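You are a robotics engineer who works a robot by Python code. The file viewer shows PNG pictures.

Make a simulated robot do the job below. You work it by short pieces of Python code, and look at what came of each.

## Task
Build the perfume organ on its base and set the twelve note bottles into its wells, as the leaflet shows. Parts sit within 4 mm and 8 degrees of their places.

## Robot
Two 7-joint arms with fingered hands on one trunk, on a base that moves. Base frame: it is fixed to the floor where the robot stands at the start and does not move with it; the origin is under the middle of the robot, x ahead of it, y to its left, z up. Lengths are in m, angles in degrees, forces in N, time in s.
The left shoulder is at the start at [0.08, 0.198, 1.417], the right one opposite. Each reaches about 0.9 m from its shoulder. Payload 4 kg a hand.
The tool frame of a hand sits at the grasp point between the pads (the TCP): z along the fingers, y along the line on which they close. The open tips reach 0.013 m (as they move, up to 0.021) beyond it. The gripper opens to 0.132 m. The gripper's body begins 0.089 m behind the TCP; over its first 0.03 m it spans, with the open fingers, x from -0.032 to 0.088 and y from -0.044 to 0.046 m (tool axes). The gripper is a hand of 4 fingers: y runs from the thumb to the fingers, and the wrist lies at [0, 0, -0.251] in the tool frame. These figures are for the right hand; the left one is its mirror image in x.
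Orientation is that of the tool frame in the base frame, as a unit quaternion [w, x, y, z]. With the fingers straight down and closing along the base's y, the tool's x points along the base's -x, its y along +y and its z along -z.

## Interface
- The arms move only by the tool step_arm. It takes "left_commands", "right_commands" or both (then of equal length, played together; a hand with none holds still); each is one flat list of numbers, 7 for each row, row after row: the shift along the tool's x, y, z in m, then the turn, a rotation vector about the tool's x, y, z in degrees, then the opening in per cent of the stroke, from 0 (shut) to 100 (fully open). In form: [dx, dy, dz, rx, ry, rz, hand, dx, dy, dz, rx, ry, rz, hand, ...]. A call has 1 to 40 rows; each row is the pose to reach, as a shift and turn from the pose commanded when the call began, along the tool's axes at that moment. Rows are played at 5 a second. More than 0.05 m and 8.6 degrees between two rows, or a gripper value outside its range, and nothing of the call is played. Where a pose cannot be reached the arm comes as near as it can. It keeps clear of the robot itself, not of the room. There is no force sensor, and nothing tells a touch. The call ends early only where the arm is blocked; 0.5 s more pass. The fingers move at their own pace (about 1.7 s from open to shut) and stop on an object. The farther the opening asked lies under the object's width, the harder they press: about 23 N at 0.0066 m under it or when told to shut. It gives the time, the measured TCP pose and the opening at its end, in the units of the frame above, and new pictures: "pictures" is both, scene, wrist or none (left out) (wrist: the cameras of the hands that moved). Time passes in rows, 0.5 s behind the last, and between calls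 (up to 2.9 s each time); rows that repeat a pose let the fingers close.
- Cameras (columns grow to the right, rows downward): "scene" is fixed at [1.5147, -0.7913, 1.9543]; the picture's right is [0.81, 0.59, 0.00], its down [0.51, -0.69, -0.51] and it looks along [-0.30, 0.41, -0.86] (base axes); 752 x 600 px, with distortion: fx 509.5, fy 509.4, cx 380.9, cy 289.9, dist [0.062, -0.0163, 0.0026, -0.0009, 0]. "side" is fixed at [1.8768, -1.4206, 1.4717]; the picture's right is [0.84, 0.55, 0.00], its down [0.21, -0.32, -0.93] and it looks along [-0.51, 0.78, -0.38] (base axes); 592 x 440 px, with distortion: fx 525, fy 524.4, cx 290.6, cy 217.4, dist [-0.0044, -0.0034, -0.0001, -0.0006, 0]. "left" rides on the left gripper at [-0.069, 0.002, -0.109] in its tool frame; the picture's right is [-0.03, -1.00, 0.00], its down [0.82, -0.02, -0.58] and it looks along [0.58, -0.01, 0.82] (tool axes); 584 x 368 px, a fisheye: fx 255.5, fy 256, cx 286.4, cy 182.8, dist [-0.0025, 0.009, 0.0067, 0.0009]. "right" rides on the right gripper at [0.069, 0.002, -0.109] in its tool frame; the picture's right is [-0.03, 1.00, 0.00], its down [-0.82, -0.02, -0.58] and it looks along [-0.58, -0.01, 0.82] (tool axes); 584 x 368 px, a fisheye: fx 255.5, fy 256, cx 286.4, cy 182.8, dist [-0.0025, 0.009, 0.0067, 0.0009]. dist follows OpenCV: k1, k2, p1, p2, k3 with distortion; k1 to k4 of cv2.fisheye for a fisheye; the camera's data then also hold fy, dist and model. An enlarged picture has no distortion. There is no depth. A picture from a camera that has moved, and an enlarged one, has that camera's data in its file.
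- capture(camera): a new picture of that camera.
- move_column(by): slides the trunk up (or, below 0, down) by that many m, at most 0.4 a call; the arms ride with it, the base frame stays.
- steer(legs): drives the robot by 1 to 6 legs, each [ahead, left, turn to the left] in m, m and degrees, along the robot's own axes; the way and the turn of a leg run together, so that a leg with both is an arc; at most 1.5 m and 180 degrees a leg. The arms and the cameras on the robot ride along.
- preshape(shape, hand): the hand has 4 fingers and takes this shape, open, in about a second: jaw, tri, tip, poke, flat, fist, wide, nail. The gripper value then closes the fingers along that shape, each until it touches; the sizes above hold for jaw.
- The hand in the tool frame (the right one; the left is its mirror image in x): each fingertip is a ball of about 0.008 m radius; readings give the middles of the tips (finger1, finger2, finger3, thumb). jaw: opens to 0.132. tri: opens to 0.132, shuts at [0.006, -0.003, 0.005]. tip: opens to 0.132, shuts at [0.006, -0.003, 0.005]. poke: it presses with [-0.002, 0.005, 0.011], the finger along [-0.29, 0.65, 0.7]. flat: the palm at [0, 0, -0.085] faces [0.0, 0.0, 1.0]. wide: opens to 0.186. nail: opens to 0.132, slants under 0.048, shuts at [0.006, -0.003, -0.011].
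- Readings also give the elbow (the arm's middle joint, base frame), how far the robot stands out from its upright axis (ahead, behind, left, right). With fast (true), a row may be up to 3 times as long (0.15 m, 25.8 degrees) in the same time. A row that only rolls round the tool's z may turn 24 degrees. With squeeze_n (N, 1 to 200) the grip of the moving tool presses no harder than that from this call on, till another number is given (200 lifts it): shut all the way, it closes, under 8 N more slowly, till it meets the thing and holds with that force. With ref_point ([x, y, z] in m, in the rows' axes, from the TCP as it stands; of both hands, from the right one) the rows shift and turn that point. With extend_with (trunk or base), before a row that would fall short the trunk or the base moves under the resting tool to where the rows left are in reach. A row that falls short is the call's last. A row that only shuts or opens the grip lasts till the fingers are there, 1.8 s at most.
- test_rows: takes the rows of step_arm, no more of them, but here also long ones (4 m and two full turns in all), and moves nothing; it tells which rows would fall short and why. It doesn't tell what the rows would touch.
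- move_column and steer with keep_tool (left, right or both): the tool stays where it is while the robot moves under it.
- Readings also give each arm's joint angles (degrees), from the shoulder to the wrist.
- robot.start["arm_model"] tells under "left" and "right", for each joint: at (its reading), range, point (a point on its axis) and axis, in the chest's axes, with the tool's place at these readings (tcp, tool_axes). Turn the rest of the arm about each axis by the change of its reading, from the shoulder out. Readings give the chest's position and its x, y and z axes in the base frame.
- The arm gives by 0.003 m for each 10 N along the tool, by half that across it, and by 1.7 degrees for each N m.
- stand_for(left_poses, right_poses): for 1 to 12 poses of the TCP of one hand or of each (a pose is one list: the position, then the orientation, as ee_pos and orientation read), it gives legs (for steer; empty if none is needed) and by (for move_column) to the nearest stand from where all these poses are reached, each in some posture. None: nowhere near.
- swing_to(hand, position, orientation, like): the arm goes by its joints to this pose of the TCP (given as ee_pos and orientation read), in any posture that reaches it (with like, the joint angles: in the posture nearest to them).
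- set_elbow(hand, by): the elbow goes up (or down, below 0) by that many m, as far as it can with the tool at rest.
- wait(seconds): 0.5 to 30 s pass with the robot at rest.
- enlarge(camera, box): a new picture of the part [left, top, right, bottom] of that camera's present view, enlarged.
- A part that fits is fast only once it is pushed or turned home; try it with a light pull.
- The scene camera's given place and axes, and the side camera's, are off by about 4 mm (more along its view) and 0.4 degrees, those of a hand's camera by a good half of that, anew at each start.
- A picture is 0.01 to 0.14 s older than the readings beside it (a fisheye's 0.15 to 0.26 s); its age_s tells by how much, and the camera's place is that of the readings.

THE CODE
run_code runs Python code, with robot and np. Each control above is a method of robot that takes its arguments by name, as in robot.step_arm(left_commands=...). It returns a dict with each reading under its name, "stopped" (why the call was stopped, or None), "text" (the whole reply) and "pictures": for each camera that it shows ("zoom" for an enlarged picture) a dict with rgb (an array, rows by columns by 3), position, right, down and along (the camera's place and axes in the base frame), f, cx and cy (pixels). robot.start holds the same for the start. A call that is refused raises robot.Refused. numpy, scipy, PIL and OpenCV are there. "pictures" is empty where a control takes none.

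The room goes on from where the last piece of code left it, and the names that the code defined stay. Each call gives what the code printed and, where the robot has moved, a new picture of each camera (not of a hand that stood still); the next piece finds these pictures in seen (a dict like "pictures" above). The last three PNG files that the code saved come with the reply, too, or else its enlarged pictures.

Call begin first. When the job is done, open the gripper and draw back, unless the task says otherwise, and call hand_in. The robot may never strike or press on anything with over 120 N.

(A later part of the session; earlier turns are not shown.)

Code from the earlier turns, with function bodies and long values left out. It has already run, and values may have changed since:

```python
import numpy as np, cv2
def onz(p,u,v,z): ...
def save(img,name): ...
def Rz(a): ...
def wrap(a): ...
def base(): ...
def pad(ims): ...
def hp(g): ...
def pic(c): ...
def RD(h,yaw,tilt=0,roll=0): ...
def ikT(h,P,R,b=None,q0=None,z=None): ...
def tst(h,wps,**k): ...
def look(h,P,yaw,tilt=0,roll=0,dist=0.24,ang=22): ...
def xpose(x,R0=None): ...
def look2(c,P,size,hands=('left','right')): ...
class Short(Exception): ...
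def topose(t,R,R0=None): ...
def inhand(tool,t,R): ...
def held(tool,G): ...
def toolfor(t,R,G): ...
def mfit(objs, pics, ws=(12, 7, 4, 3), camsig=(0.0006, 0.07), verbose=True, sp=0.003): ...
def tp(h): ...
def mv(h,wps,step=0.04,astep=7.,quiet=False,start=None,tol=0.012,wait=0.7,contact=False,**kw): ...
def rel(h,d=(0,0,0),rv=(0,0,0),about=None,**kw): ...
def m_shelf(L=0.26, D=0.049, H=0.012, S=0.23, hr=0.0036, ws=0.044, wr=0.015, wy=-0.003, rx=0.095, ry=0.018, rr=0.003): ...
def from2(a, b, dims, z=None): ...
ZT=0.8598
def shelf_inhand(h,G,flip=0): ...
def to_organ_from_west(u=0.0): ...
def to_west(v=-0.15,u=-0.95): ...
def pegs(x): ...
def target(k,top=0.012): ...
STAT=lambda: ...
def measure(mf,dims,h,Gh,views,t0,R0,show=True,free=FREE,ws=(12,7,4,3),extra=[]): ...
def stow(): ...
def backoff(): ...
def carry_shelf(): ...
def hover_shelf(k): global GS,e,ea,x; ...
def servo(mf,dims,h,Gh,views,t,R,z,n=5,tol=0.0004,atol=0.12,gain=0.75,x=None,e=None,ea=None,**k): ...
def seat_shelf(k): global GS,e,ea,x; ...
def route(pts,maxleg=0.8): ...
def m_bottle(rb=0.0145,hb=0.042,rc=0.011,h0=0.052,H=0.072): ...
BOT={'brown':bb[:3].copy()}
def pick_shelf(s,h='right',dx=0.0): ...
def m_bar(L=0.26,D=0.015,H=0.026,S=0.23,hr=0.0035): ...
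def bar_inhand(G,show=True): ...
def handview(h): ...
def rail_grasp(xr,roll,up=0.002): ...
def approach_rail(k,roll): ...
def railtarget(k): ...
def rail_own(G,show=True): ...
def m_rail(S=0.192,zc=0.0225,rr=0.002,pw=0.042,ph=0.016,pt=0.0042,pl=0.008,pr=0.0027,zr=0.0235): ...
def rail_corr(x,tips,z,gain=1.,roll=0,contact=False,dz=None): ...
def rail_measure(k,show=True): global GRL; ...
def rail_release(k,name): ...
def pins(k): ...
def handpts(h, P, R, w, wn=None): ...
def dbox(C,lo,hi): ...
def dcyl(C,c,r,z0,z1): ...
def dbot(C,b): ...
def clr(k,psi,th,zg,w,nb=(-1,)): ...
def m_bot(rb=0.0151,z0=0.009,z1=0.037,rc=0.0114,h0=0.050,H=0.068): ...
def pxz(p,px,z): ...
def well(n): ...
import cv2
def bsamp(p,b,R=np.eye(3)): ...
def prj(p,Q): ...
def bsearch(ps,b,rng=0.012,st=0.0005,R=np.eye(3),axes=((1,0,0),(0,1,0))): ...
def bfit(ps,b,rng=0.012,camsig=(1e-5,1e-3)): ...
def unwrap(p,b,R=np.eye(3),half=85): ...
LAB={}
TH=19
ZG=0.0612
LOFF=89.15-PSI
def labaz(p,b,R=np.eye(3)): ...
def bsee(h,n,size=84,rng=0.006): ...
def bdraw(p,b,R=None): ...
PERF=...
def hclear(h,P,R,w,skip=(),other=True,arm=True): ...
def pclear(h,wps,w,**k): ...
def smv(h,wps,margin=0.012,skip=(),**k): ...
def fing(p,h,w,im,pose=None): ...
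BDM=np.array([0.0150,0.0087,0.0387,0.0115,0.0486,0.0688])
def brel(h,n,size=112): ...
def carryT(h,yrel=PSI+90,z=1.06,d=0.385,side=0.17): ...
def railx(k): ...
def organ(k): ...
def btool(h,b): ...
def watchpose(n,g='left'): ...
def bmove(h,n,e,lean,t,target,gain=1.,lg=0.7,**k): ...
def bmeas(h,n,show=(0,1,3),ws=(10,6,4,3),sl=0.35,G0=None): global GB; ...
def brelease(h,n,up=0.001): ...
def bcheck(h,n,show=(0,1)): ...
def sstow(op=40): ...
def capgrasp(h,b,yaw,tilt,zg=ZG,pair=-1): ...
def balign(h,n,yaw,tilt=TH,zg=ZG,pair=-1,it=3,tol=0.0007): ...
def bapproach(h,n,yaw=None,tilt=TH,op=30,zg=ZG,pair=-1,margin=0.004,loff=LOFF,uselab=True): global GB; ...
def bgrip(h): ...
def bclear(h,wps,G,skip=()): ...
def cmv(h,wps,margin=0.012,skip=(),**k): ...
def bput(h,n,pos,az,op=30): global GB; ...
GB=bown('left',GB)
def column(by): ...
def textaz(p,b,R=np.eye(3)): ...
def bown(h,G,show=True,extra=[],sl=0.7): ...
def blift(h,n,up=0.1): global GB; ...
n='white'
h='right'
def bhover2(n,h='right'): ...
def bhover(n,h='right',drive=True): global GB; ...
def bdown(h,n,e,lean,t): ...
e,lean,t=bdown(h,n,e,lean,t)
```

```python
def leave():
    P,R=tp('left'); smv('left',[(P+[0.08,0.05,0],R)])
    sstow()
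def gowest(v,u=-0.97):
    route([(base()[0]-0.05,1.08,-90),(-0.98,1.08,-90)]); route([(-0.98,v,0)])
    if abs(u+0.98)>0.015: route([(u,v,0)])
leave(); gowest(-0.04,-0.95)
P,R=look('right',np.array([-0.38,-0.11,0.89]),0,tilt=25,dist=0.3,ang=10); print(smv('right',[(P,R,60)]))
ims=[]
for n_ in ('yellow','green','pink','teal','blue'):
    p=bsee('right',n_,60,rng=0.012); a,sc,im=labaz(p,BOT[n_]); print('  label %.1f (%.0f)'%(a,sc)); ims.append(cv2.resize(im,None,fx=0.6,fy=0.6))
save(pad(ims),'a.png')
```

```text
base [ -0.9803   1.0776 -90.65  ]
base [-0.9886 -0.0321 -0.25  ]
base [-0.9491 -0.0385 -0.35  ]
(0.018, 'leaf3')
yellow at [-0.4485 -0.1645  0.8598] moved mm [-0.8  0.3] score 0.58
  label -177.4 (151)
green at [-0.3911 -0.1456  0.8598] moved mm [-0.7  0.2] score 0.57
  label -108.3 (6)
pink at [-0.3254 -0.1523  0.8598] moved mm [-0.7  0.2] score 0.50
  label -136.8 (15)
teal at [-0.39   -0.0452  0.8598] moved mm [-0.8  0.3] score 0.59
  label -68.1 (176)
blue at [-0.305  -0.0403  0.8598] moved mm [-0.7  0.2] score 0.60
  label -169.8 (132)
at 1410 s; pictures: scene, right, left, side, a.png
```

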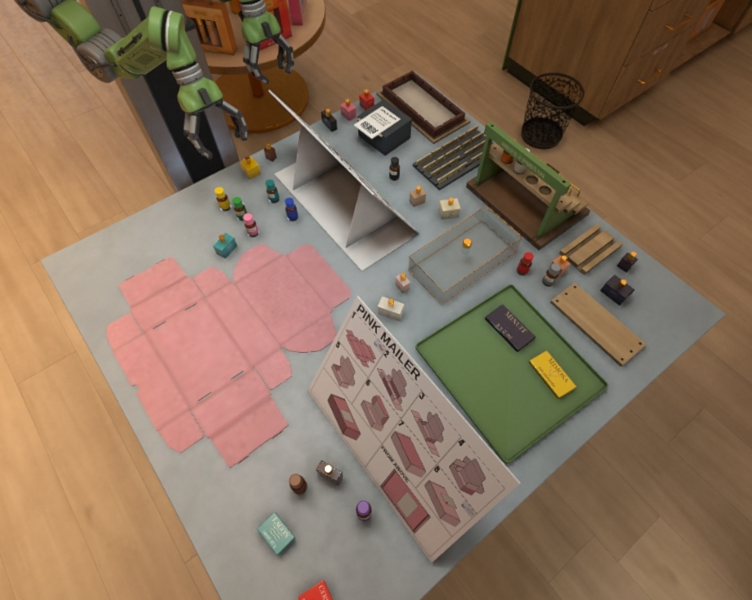

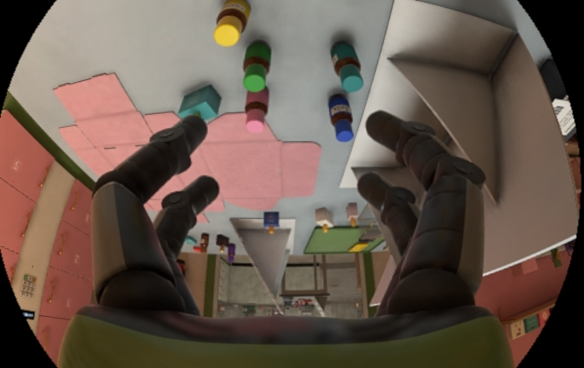

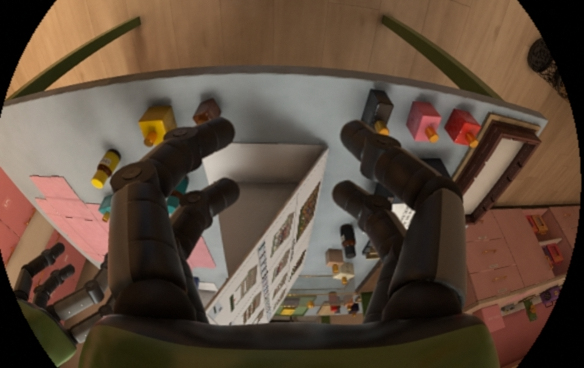

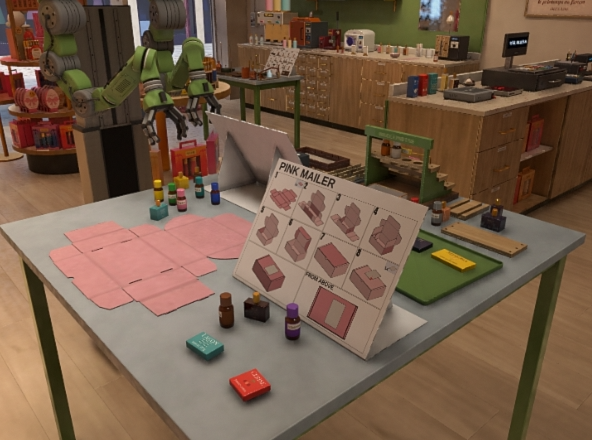

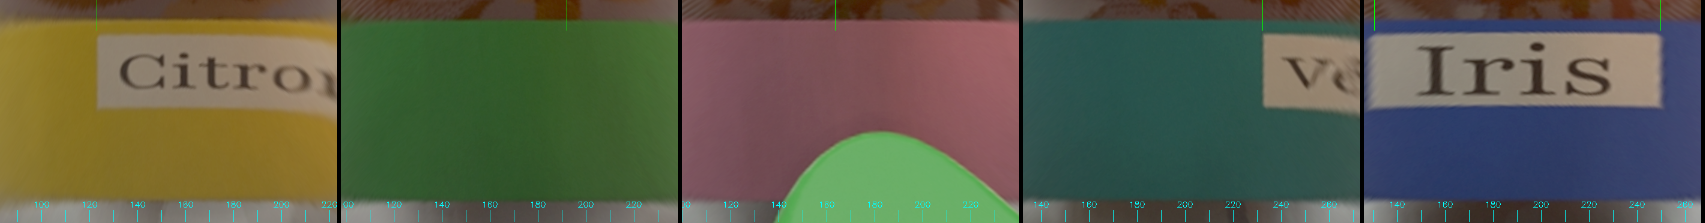

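```python
LAB.update(yellow=-177.4,blue=-169.8,teal=-68.5)
for n_ in ('green','yellow','blue','pink','teal'):
    P,R=capgrasp('right',BOT[n_],LAB[n_]-LOFF,TH); print(n_,round(wrap(LAB[n_]-LOFF)),[hclear('right',P,R,w_,skip=(n_,'table'),other=False) for w_ in (0.032,0.04)],ikT('right',P,R))
P,R=capgrasp('right',BOT['green'],116,TH)
wps=[([-0.43,-0.17,1.04],RD('right',55,TH)),(P+[0,0,0.09],R),(P,R)]
print(pclear('right',wps[:2],0.04),tst('right',wps))
```

```text
green 116 [(-0.0046, 'pink'), (-0.0083, 'pink')] (array([ -0.,  23.,  26.,  43., 154., 124., -67.]), np.float64(0.0), np.float64(0.0))
yellow -17 [(0.0308, 'green'), (0.0302, 'green')] (array([-17., -16.,  34.,  88., 135., 109.,  88.]), np.float64(0.0), np.float64(0.0))
blue -9 [(-0.0456, 'leaf2'), (-0.0456, 'leaf2')] (array([-25.,  23.,  18.,  53., 141.,  95.,  95.]), np.float64(0.0), np.float64(0.0))
pink 126 [(-0.0023, 'perf6'), (-0.0025, 'perf6')] (array([ -1.,  62., -12.,  29., 161., 106., -70.]), np.float64(5.7), np.float64(2.3))
teal 92 [(-0.0037, 'leaf1'), (-0.0039, 'leaf1')] (array([-11.,  17.,  24.,  56., 161., 115., -28.]), np.float64(0.0), np.float64(0.0))
(0.0423, 'leaf3') every row is in reach
at 1410 s; pictures: scene, side
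```

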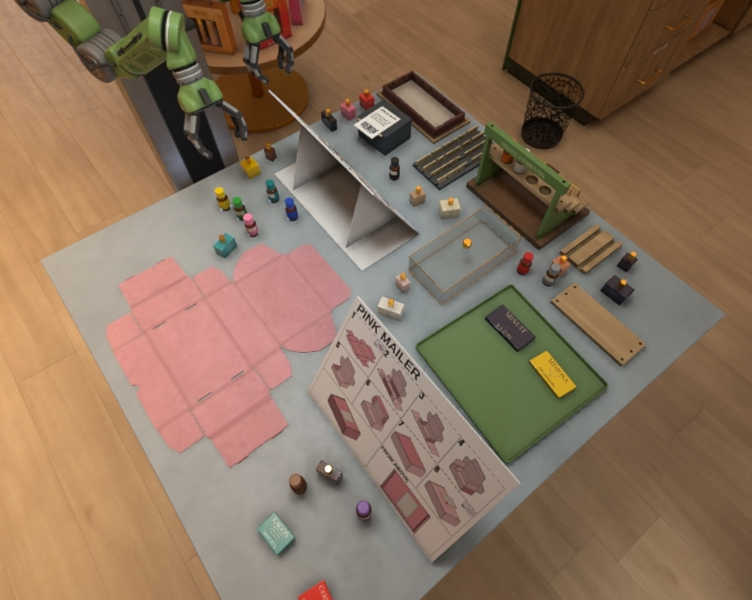

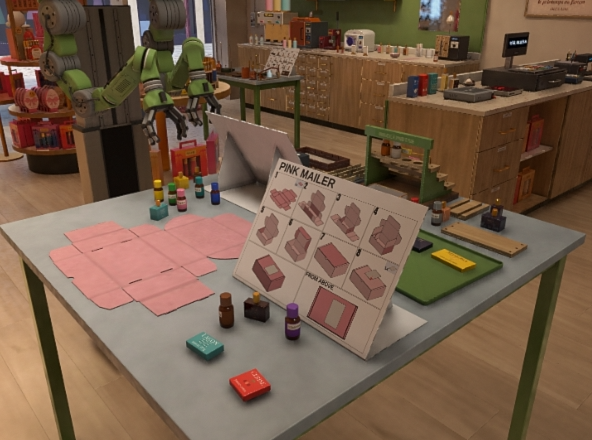

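```python
ps=pic('scene')
for px in ((118,288),(165,257),(107,323),(205,268),(240,252),(180,453),(135,385),(225,250),(275,178),(362,268),(418,234)):
    print(px,np.round(onz(ps,px[0],px[1],ZT)[:2],3))
for pr_ in (-1,1):
    print(pr_,[(yw,)+hclear('right',*capgrasp('right',BOT['green'],yw,TH,ZG,pr_),0.036,skip=('green','table'),other=False) for yw in range(-60,131,10)])
```

```text
(118, 288) [-0.393 -0.495]
(165, 257) [-0.407 -0.363]
(107, 323) [-0.317 -0.555]
(205, 268) [-0.313 -0.301]
(240, 252) [-0.302 -0.206]
(180, 453) [ 0.065 -0.563]
(135, 385) [-0.131 -0.571]
(225, 250) [-0.331 -0.233]
(275, 178) [-0.464  0.006]
(362, 268) [-0.063  0.011]
(418, 234) [-0.056  0.195]
-1 [(-60, -0.0239, 'leaf2'), (-50, -0.0239, 'leaf2'), (-40, -0.0141, 'leaf2'), (-30, -0.0115, 'yellow'), (-20, -0.0112, 'yellow'), (-10, -0.0038, 'yellow'), (0, 0.002, 'yellow'), (10, 0.0084, 'yellow'), (20, 0.013, 'yellow'), (30, 0.006, 'yellow'), (40, 0.0002, 'yellow'), (50, -0.0073, 'yellow'), (60, -0.0117, 'yellow'), (70, -0.0111, 'yellow'), (80, -0.0056, 'yellow'), (90, 0.0037, 'yellow'), (100, 0.0026, 'yellow'), (110, -0.0009, 'pink'), (120, -0.01, 'pink'), (130, -0.0111, 'pink')]
1 [(-60, -0.0029, 'leaf2'), (-50, 0.001, 'leaf2'), (-40, 0.0048, 'pink'), (-30, 0.0075, 'pink'), (-20, 0.0126, 'pink'), (-10, 0.0191, 'pink'), (0, 0.0179, 'pink'), (10, 0.0115, 'pink'), (20, 0.0068, 'pink'), (30, 0.0046, 'pink'), (40, 0.0058, 'pink'), (50, 0.0086, 'pink'), (60, 0.0126, 'pink'), (70, 0.0125, 'pink'), (80, 0.0072, 'yellow'), (90, 0.0037, 'yellow'), (100, 0.0026, 'yellow'), (110, 0.0038, 'yellow'), (120, 0.0074, 'yellow'), (130, 0.0106, 'yellow')]
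at 1410 s; pictures: none, as the robot has not moved
```

```python
PERF[6]=np.array([-0.335,-0.228]); STW=np.array([-0.495,-0.335,ZT])
P,R=capgrasp('right',BOT['green'],-5,TH,ZG,1); smv('right',[(P+[-0.01,0,0.08],R,28)])
b=bapproach('right','green',-5,TH,op=28,pair=1,uselab=False)
```

```text
green at [-0.3899 -0.1464  0.8598] moved mm [ 1.2 -0.9] score 0.55
label 96.2 (10), was -45
(0.03, 'pink')
(0.0215, 'pink')
b [-0.3906 -0.1462  0.8604] 0.54 grasp err mm (tool) [-0.9 -0.3 -0.7]
b [-0.3902 -0.1455  0.8613] 0.54 grasp err mm (tool) [ 0.5 -1.1  0.6]
b [-0.3901 -0.1459  0.8615] 0.53 grasp err mm (tool) [0.2 0.  0.6]
at 1420 s; pictures: scene, right, side, a.png
```

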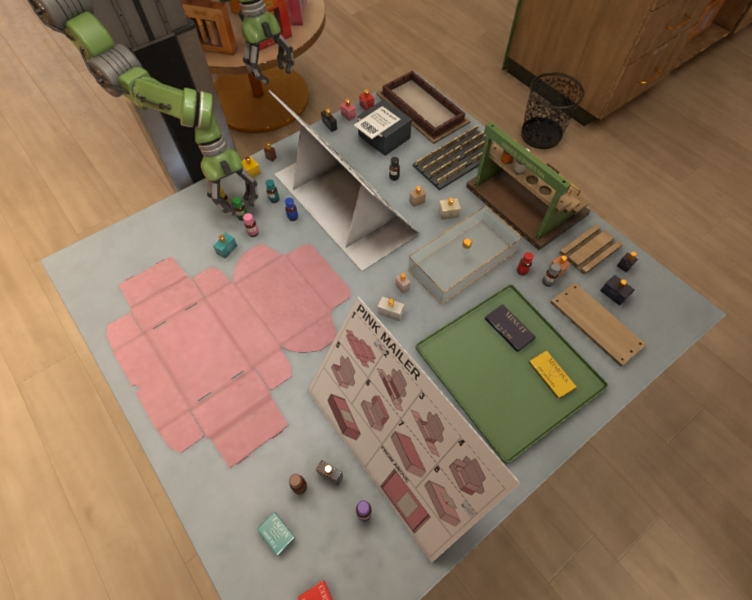

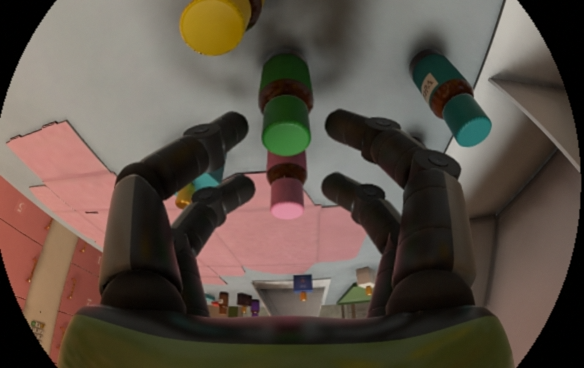

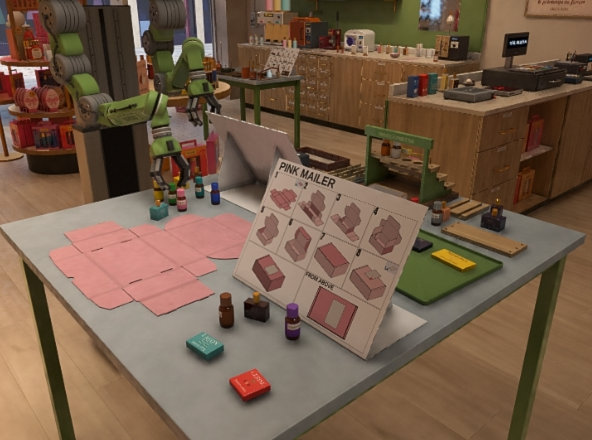

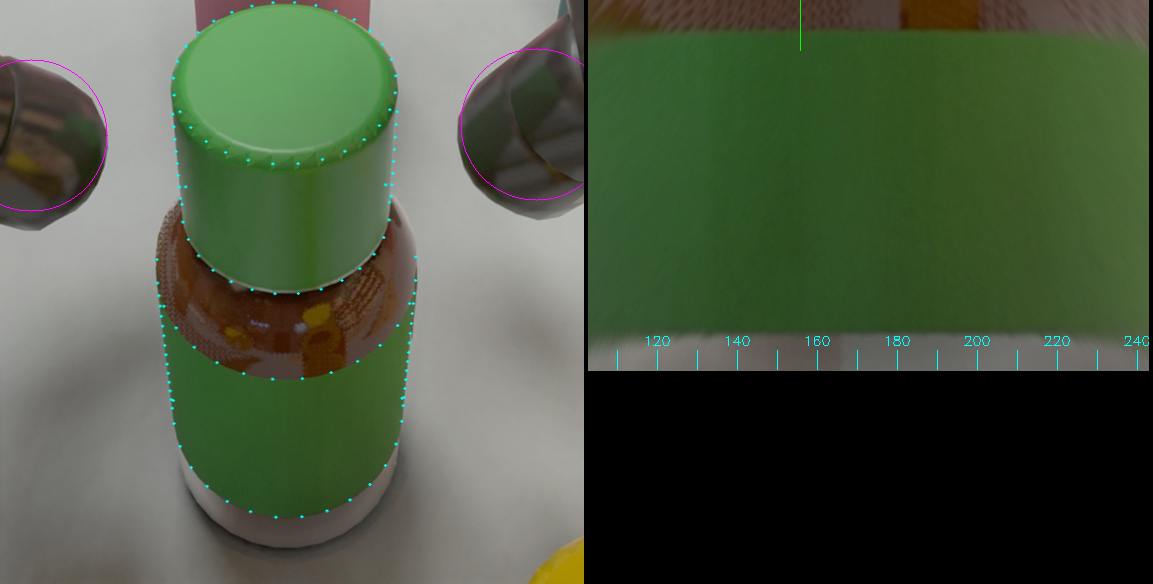

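```python
def bput(h,n,pos,az,op=30,zc=0.8607):
    global GB
    GB=bown(h,GB,show=False); P,R=toolfor(pos,Rz(az),GB)
    P0,R0=tp(h); print(cmv(h,[([P[0],P[1],min(P0[2],P[2]+0.14)],R),(P+[0,0,0.025],R)],step=0.03,skip=('table',)))
    GB=bown(h,GB,show=False); P,R=toolfor(pos,Rz(az),GB); mv(h,[(P+[0,0,0.004],R)],step=0.006,quiet=True)
    GB=bown(h,GB,show=False); z0=(GB[0]+GB[1]@[0,0,ZG])[2]; t,Rb=held(tp(h),GB)
    rel(h,[0,0,zc-0.0008-t[2]],step=0.0015,quiet=True,contact=True)
    G=bown(h,GB,show=False); t,Rb=held(tp(h),G); print('slip mm %.1f'%(1000*(z0-(G[0]+G[1]@[0,0,ZG])[2])))
    P,R=tp(h); mv(h,[(P,R,21.5)]*4,contact=True,quiet=True); mv(h,[(P,R,op)]*2,quiet=True)
    BOT[n]=np.r_[t[:2],ZT]; LAB[n]=az
    mv(h,[(P+[0,0,0.02],R),(P+[0,0,0.06],R)],step=0.01,quiet=True)
    p=bsee(h,n); return p
n='green'; blift(h,n,0.1)
p=bput(h,n,STW,-85)
save(bdraw(p,BOT[n]),'a.png')
```

```text
0.0182 [ 0.0163  0.0134 -0.013  -0.0186]
cap in tool mm [17.9  0.4  6. ] lean [1.6 1.6] bottom [-0.3913 -0.1476  0.875 ]
cap in tool mm [17.8  0.8  6.4] lean [1.9 0.3] bottom [-0.3914 -0.1459  0.9591]
((0.0329, 'yellow'), (0.0775, 'leaf3'))
cap in tool mm [18.1  0.2  6.6] lean [ 0.2 -2. ] bottom [-0.4972 -0.3347  0.8852]
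cap in tool mm [18.8  0.2  6.2] lean [1.  0.4] bottom [-0.4963 -0.3334  0.8639]
cap in tool mm [18.3 -1.4  6.8] lean [1.1 0.7] bottom [-0.4955 -0.3337  0.8596]
slip mm -0.6
green at [-0.4939 -0.3318  0.8598] moved mm [3.2 3.7] score 0.54
at 1443 s; pictures: scene, right, side, a.png
```

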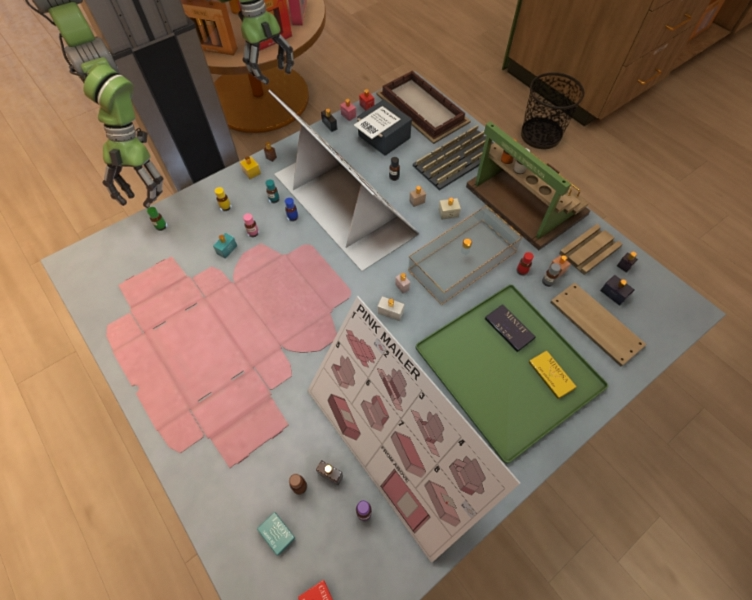

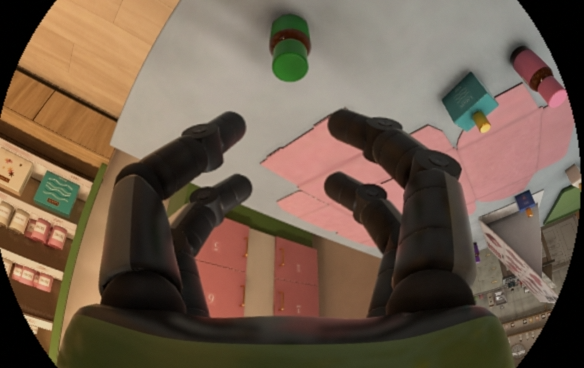

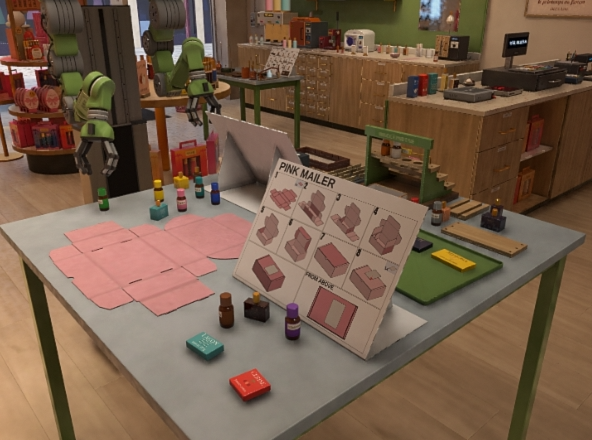

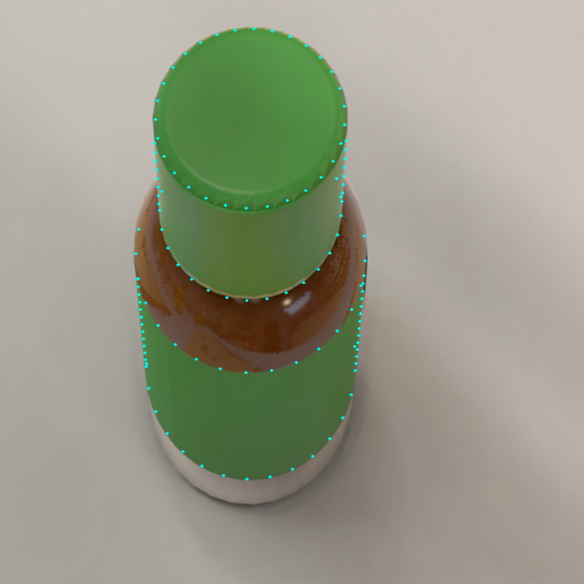

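```python
P,R=tp(h); Pg,Rg=capgrasp(h,BOT[n],LAB[n]-LOFF,TH)
smv(h,[(P+[0,0,0.02],R),(Pg+[-0.01,0,0.09],RD(h,15,TH)),(Pg+[0,0,0.07],Rg)],skip=(n,))
b=bapproach(h,n)
```

```text
green at [-0.4948 -0.3304  0.8598] moved mm [-0.9  1.4] score 0.56
label -89.2 (166), was -85
(0.0615, 'table')
(0.0414, 'table')
b [-0.4947 -0.3311  0.8605] 0.59 grasp err mm (tool) [ 1.  -0.9  0.1]
b [-0.4945 -0.3312  0.8614] 0.52 grasp err mm (tool) [ 0.8 -0.1  0.9]
at 1454 s; pictures: scene, right, side, a.png
```

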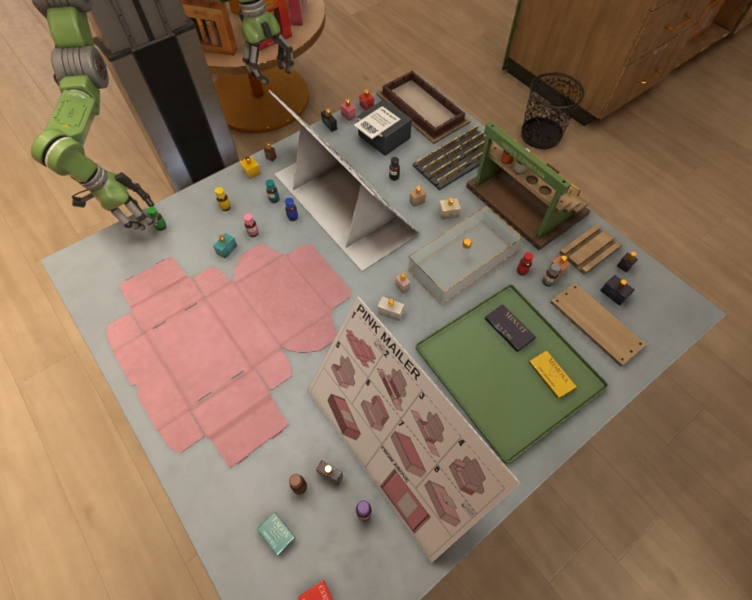

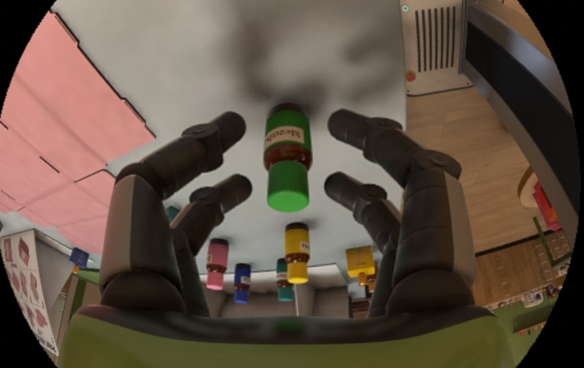

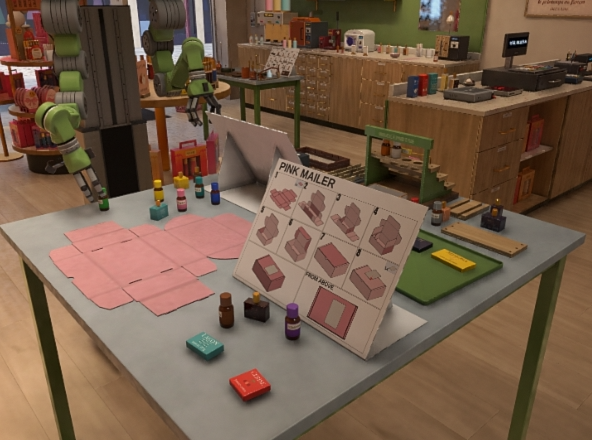

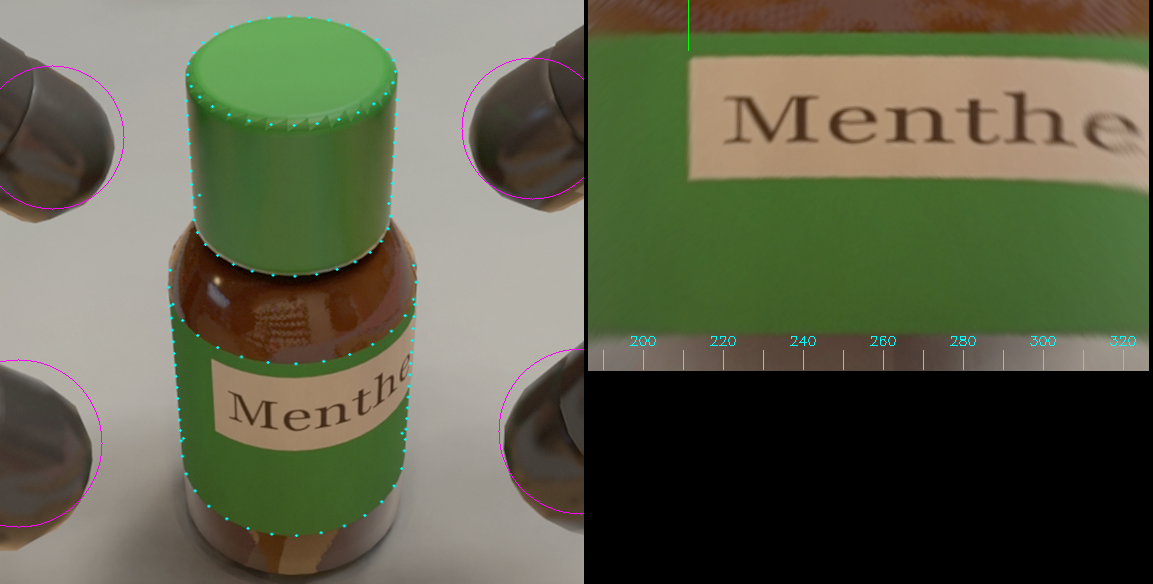

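```python
def fromwest(n):
    wl=well(n); route([(-0.985,base()[1],0),(-0.985,1.08,0)]); route([(wl[0]+0.15,1.1,-90)])
blift(h,n,0.12); P,R=tp(h)
print(cmv(h,[(carryT(h,z=1.08)[0]+[0.03,-0.04,0],RD(h,25,TH)),carryT(h,z=1.08)],step=0.03))
fromwest(n); e,lean,t=bhover(n); e,lean,t=bdown(h,n,e,lean,t)
```

```text
0.0168 [ 0.0166  0.0188 -0.0183 -0.0166]
cap in tool mm [-18.6   0.3   3.6] lean [-0.3  0.7] bottom [-0.4945 -0.3324  0.8764]
((0.1159, 'table'), (0.1636, 'table'))
base [-0.979   1.0777 -0.55  ]
base [  0.226    1.0997 -89.55  ]
base [  0.2213   0.9982 -88.95  ]
cap in tool mm [-18.5   0.2   3.9] lean [-0.2 -0.6] bottom [0.0521 0.5996 1.0214]
((0.0066, 'plate2'), (0.0356, 'bar'))
green bottom-well mm [-0.  28.2 43. ] lean [-0.2 -0.3] cap in tool [-18.6   0.1   4.3]
green bottom-well mm [-0.3  2.5 37.2] lean [-0.2 -0.2] cap in tool [-18.6  -0.1   4.7]
green bottom-well mm [-0.4  0.9 14.7] lean [ 0.  -0.1] cap in tool [-18.6   0.1   4.4]
green bottom-well mm [-1.5  0.6  2.9] lean [ 0.5 -0.2] cap in tool [-18.6  -0.1   4.3]
green bottom-well mm [-1.3 -0.9  1.8] lean [ 0.4 -0. ] cap in tool [-18.8  -0.    4.6]
green bottom-well mm [ 0.5 -1.5  2. ] lean [0.  0.6] cap in tool [-18.9   0.3   5.4]
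green bottom-well mm [0.4 0.4 2.9] lean [0.5 0.5] cap in tool [-18.6   0.1   4.5]
green bottom-well mm [-0.2  0.5 -4.8] lean [0.5 0.7] cap in tool [-17.8  -0.2   5.5]
slip in pinch mm -1.0 hand clearance (0.0032, 'bar')
at 1587 s; pictures: scene, right, left, side, a.png
```

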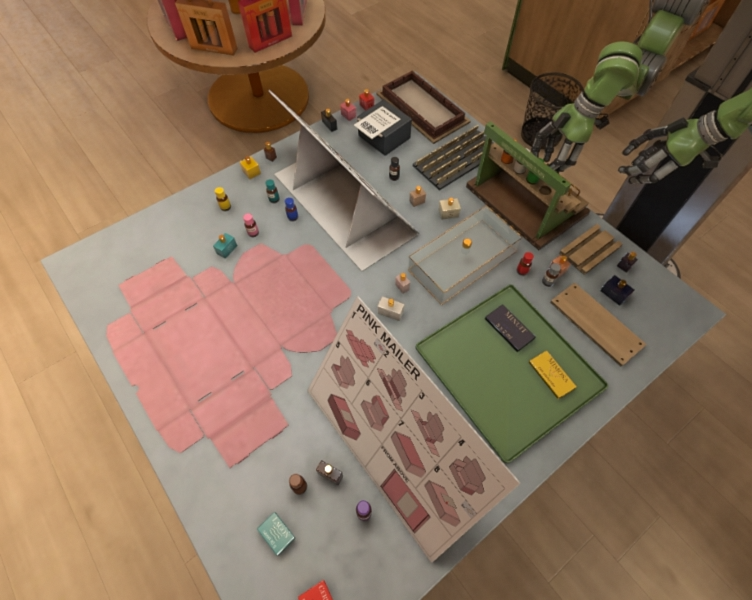

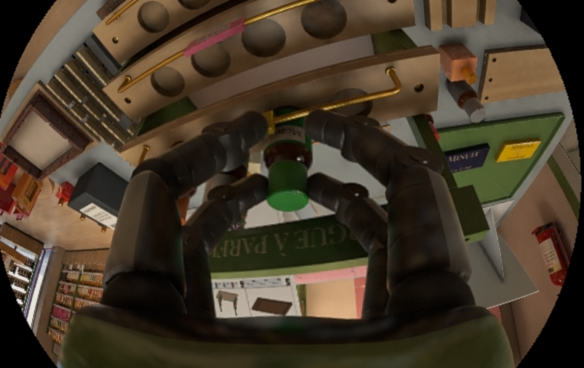

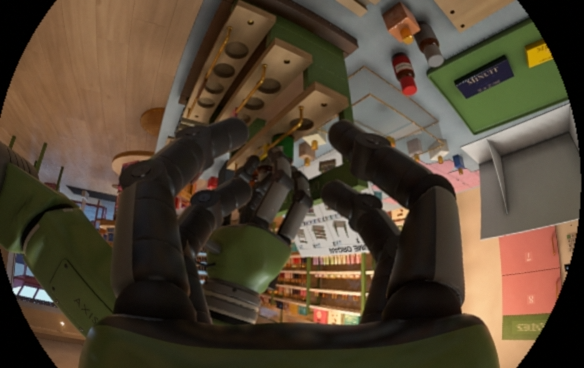

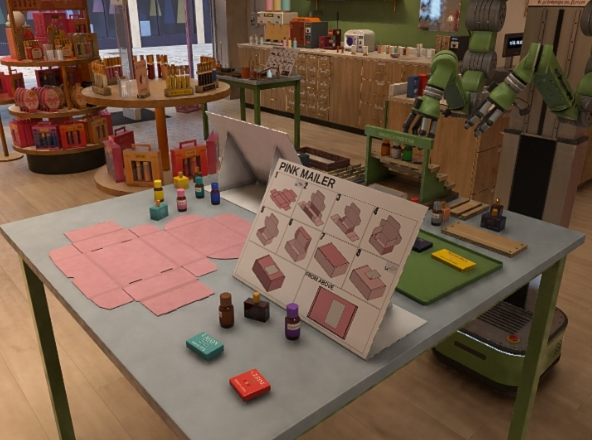

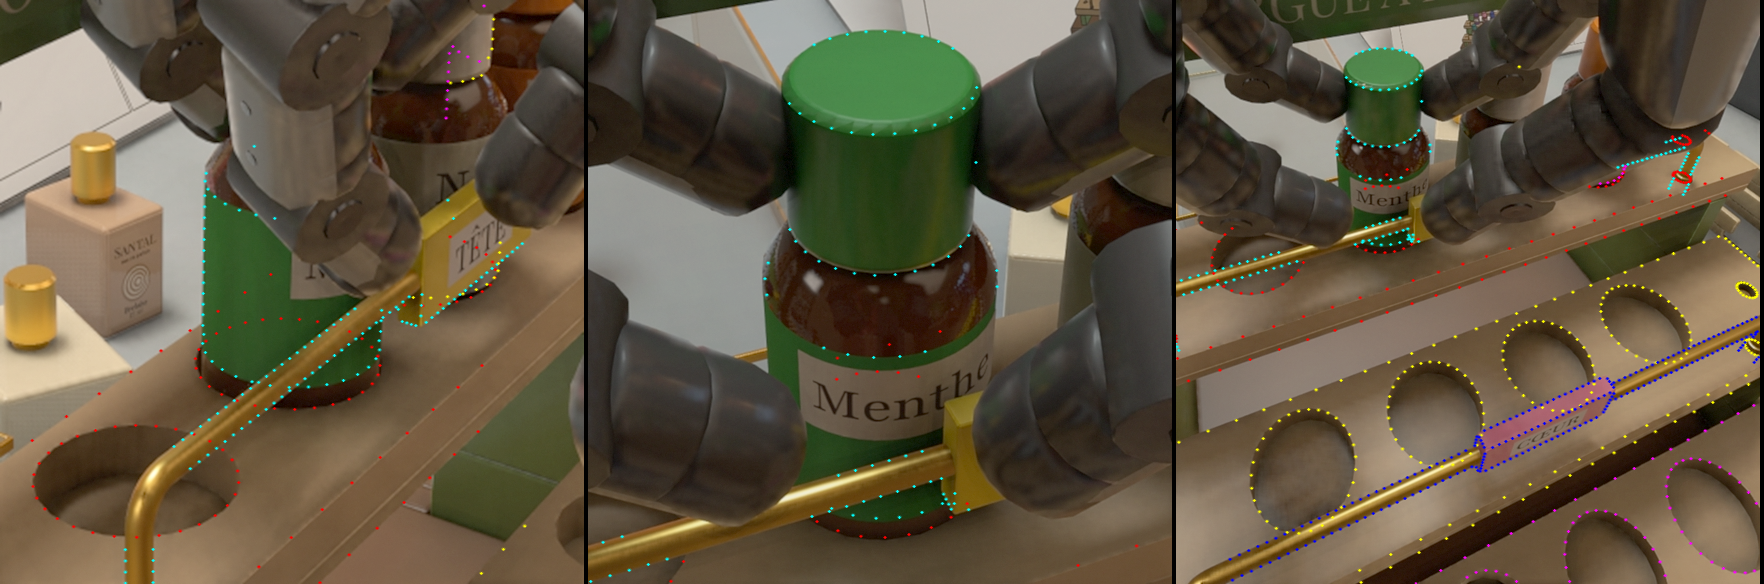

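```python
def bfinish(h,n,e):
    rel(h,[0,0,min(-0.0068-e[2],0)-0.0003],step=0.0015,quiet=True,contact=True)
    brelease(h,n,up=0.0); bcheck(h,n)
bfinish(h,n,e)
```

```text
opening 0.028
green bottom-well mm [ 0.9  1.1 -7.6] lean [-0.3 -0. ] label 86.7 (159)
at 1596 s; pictures: scene, right, side, a.png
```

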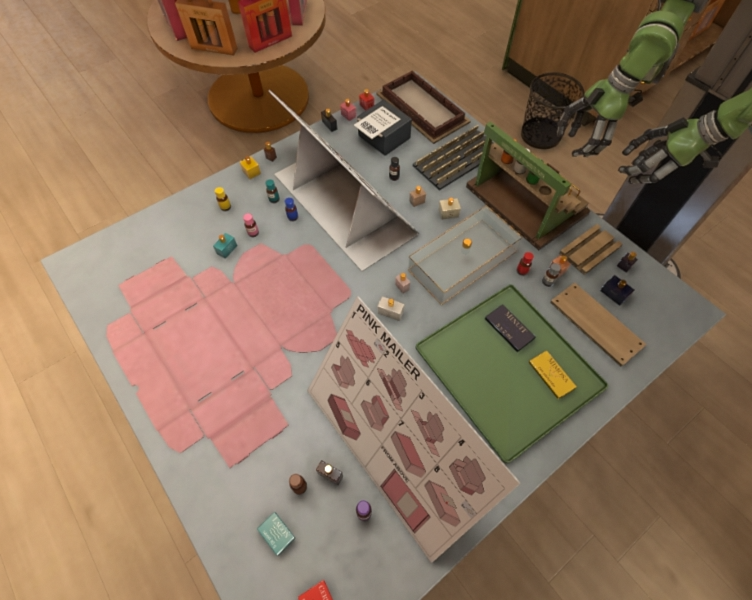

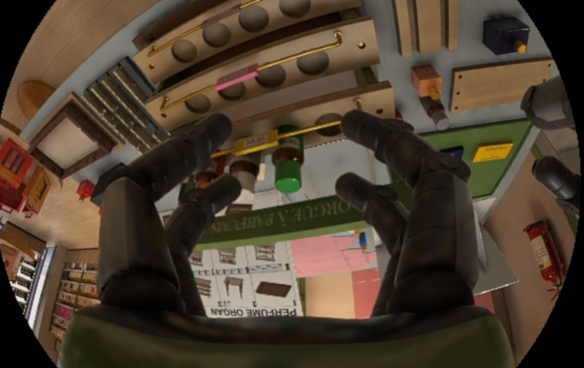

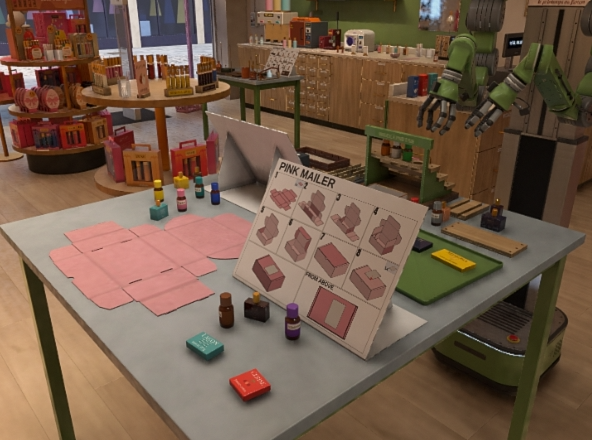

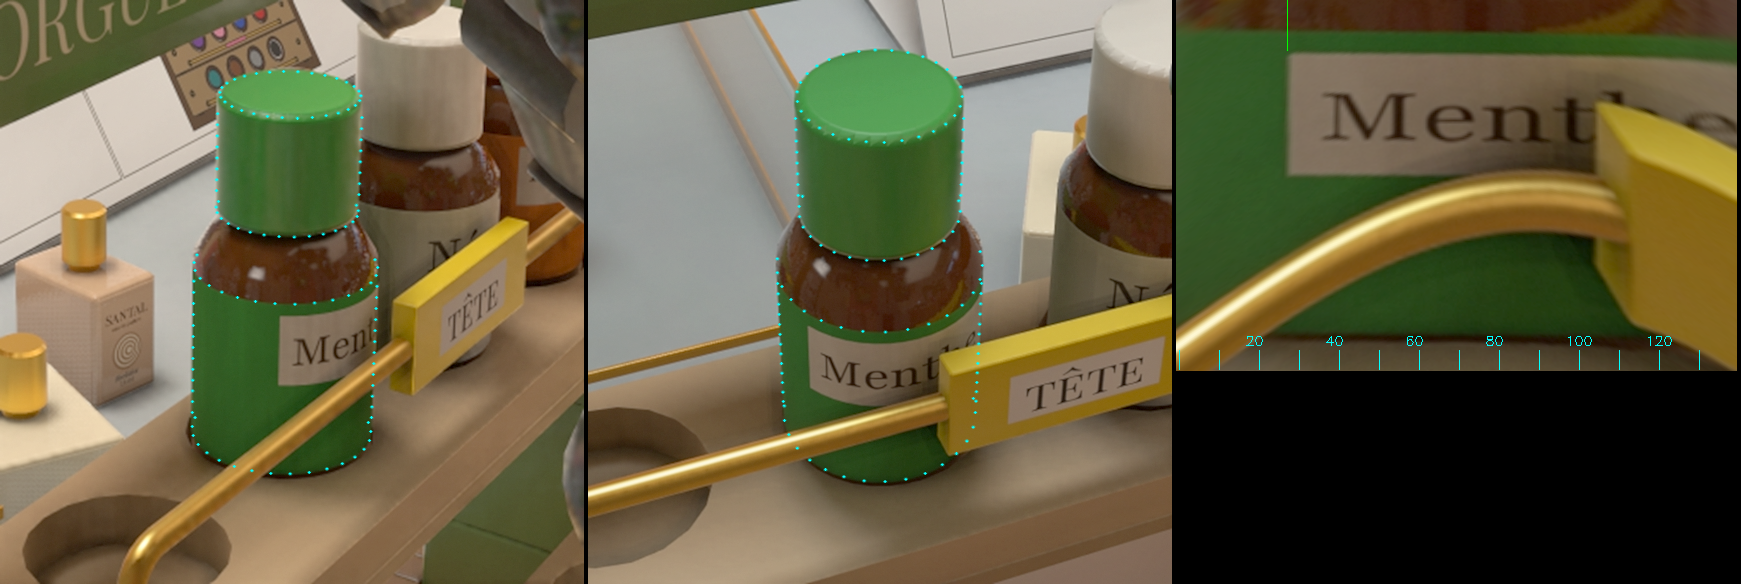

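```python
leave(); gowest(0.0,-0.96)
n='yellow'; h='right'
P,R=capgrasp(h,BOT[n],LAB[n]-LOFF,TH); smv(h,[(P+[-0.02,0,0.1],R,30)])
b=bapproach(h,n)
```

```text
base [ -0.9922   1.08   -90.55  ]
base [-0.9755  0.0236  0.65  ]
base [-0.9612  0.002   0.45  ]
yellow at [-0.4467 -0.164   0.8598] moved mm [1.7 0.5] score 0.54
label -177.9 (140), was -177.4
(0.0486, 'leaf2')
(0.0434, 'table')
b [-0.4473 -0.1647  0.8603] 0.60 grasp err mm (tool) [-0.1  0.9 -1.8]
b [-0.4469 -0.1648  0.8606] 0.59 grasp err mm (tool) [ 0.2  0.2 -0.4]
at 1637 s; pictures: scene, right, left, side, a.png
```

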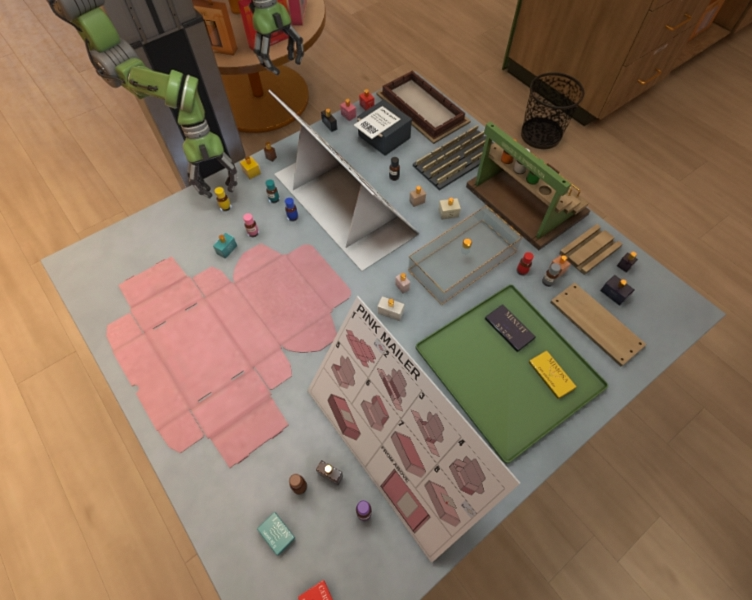

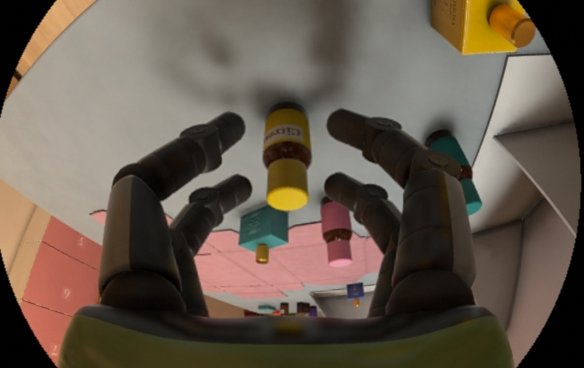

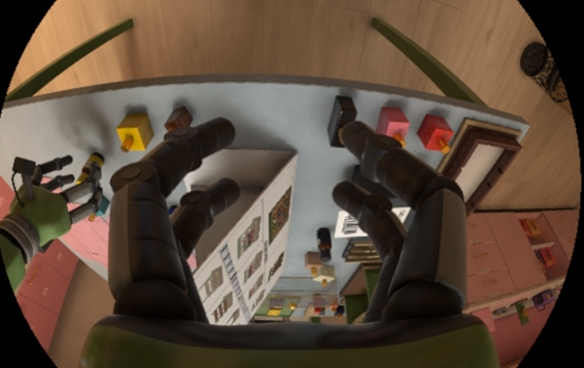

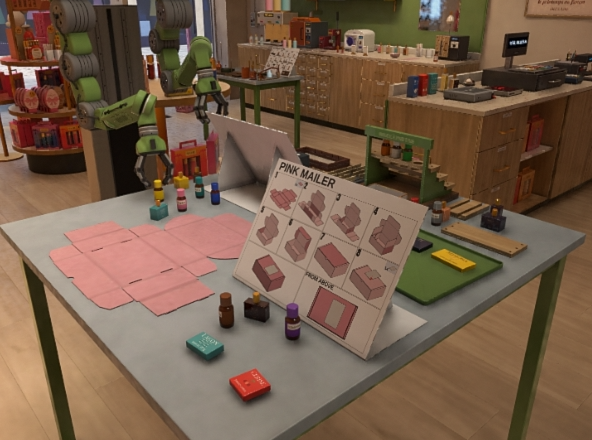

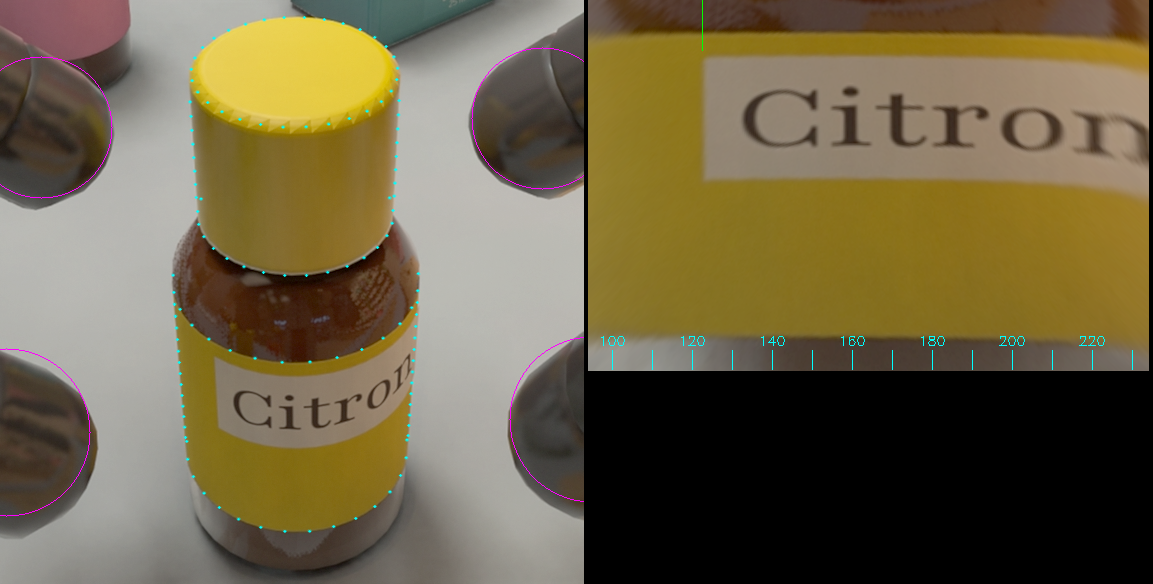

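```python
blift(h,n,0.12); print(cmv(h,[carryT(h,z=1.08)],step=0.03))
fromwest(n); e,lean,t=bhover(n); e,lean,t=bdown(h,n,e,lean,t)
```

```text
0.0163 [ 0.0159  0.0182 -0.0184 -0.0172]
cap in tool mm [-17.4   0.2   5.3] lean [0.1 0.2] bottom [-0.4471 -0.1642  0.8753]
((0.1077, 'leaf2'), (0.0793, 'leaf3'))
base [-0.9819  1.0762  1.25  ]
base [  0.2647   1.102  -89.45  ]
base [  0.2653   0.9978 -89.55  ]
cap in tool mm [-17.5   0.1   4.8] lean [-0.1  0.6] bottom [0.0976 0.5957 1.0185]
((0.0122, 'rail2'), (0.0345, 'bar'))
yellow bottom-well mm [ 1.  26.4 41.3] lean [-0.4 -0.1] cap in tool [-17.4   0.    5.5]
yellow bottom-well mm [-1.2  2.1 39.4] lean [-0.1  0.1] cap in tool [-17.4   0.    5.5]
yellow bottom-well mm [-0.3  2.4 15.6] lean [-0.1  0.1] cap in tool [-17.4  -0.    5.4]
yellow bottom-well mm [-2.1  0.2  1.5] lean [ 0.5 -0.1] cap in tool [-17.5  -0.3   6.2]
yellow bottom-well mm [-0.1 -0.6  2.5] lean [0.3 0.1] cap in tool [-17.6   0.1   5.9]
yellow bottom-well mm [ 0.3 -0.4 -3.8] lean [0.2 0.2] cap in tool [-17.4   0.2   6.4]
slip in pinch mm -0.5 hand clearance (0.001, 'bar')
at 1759 s; pictures: scene, right, left, side, a.png
```

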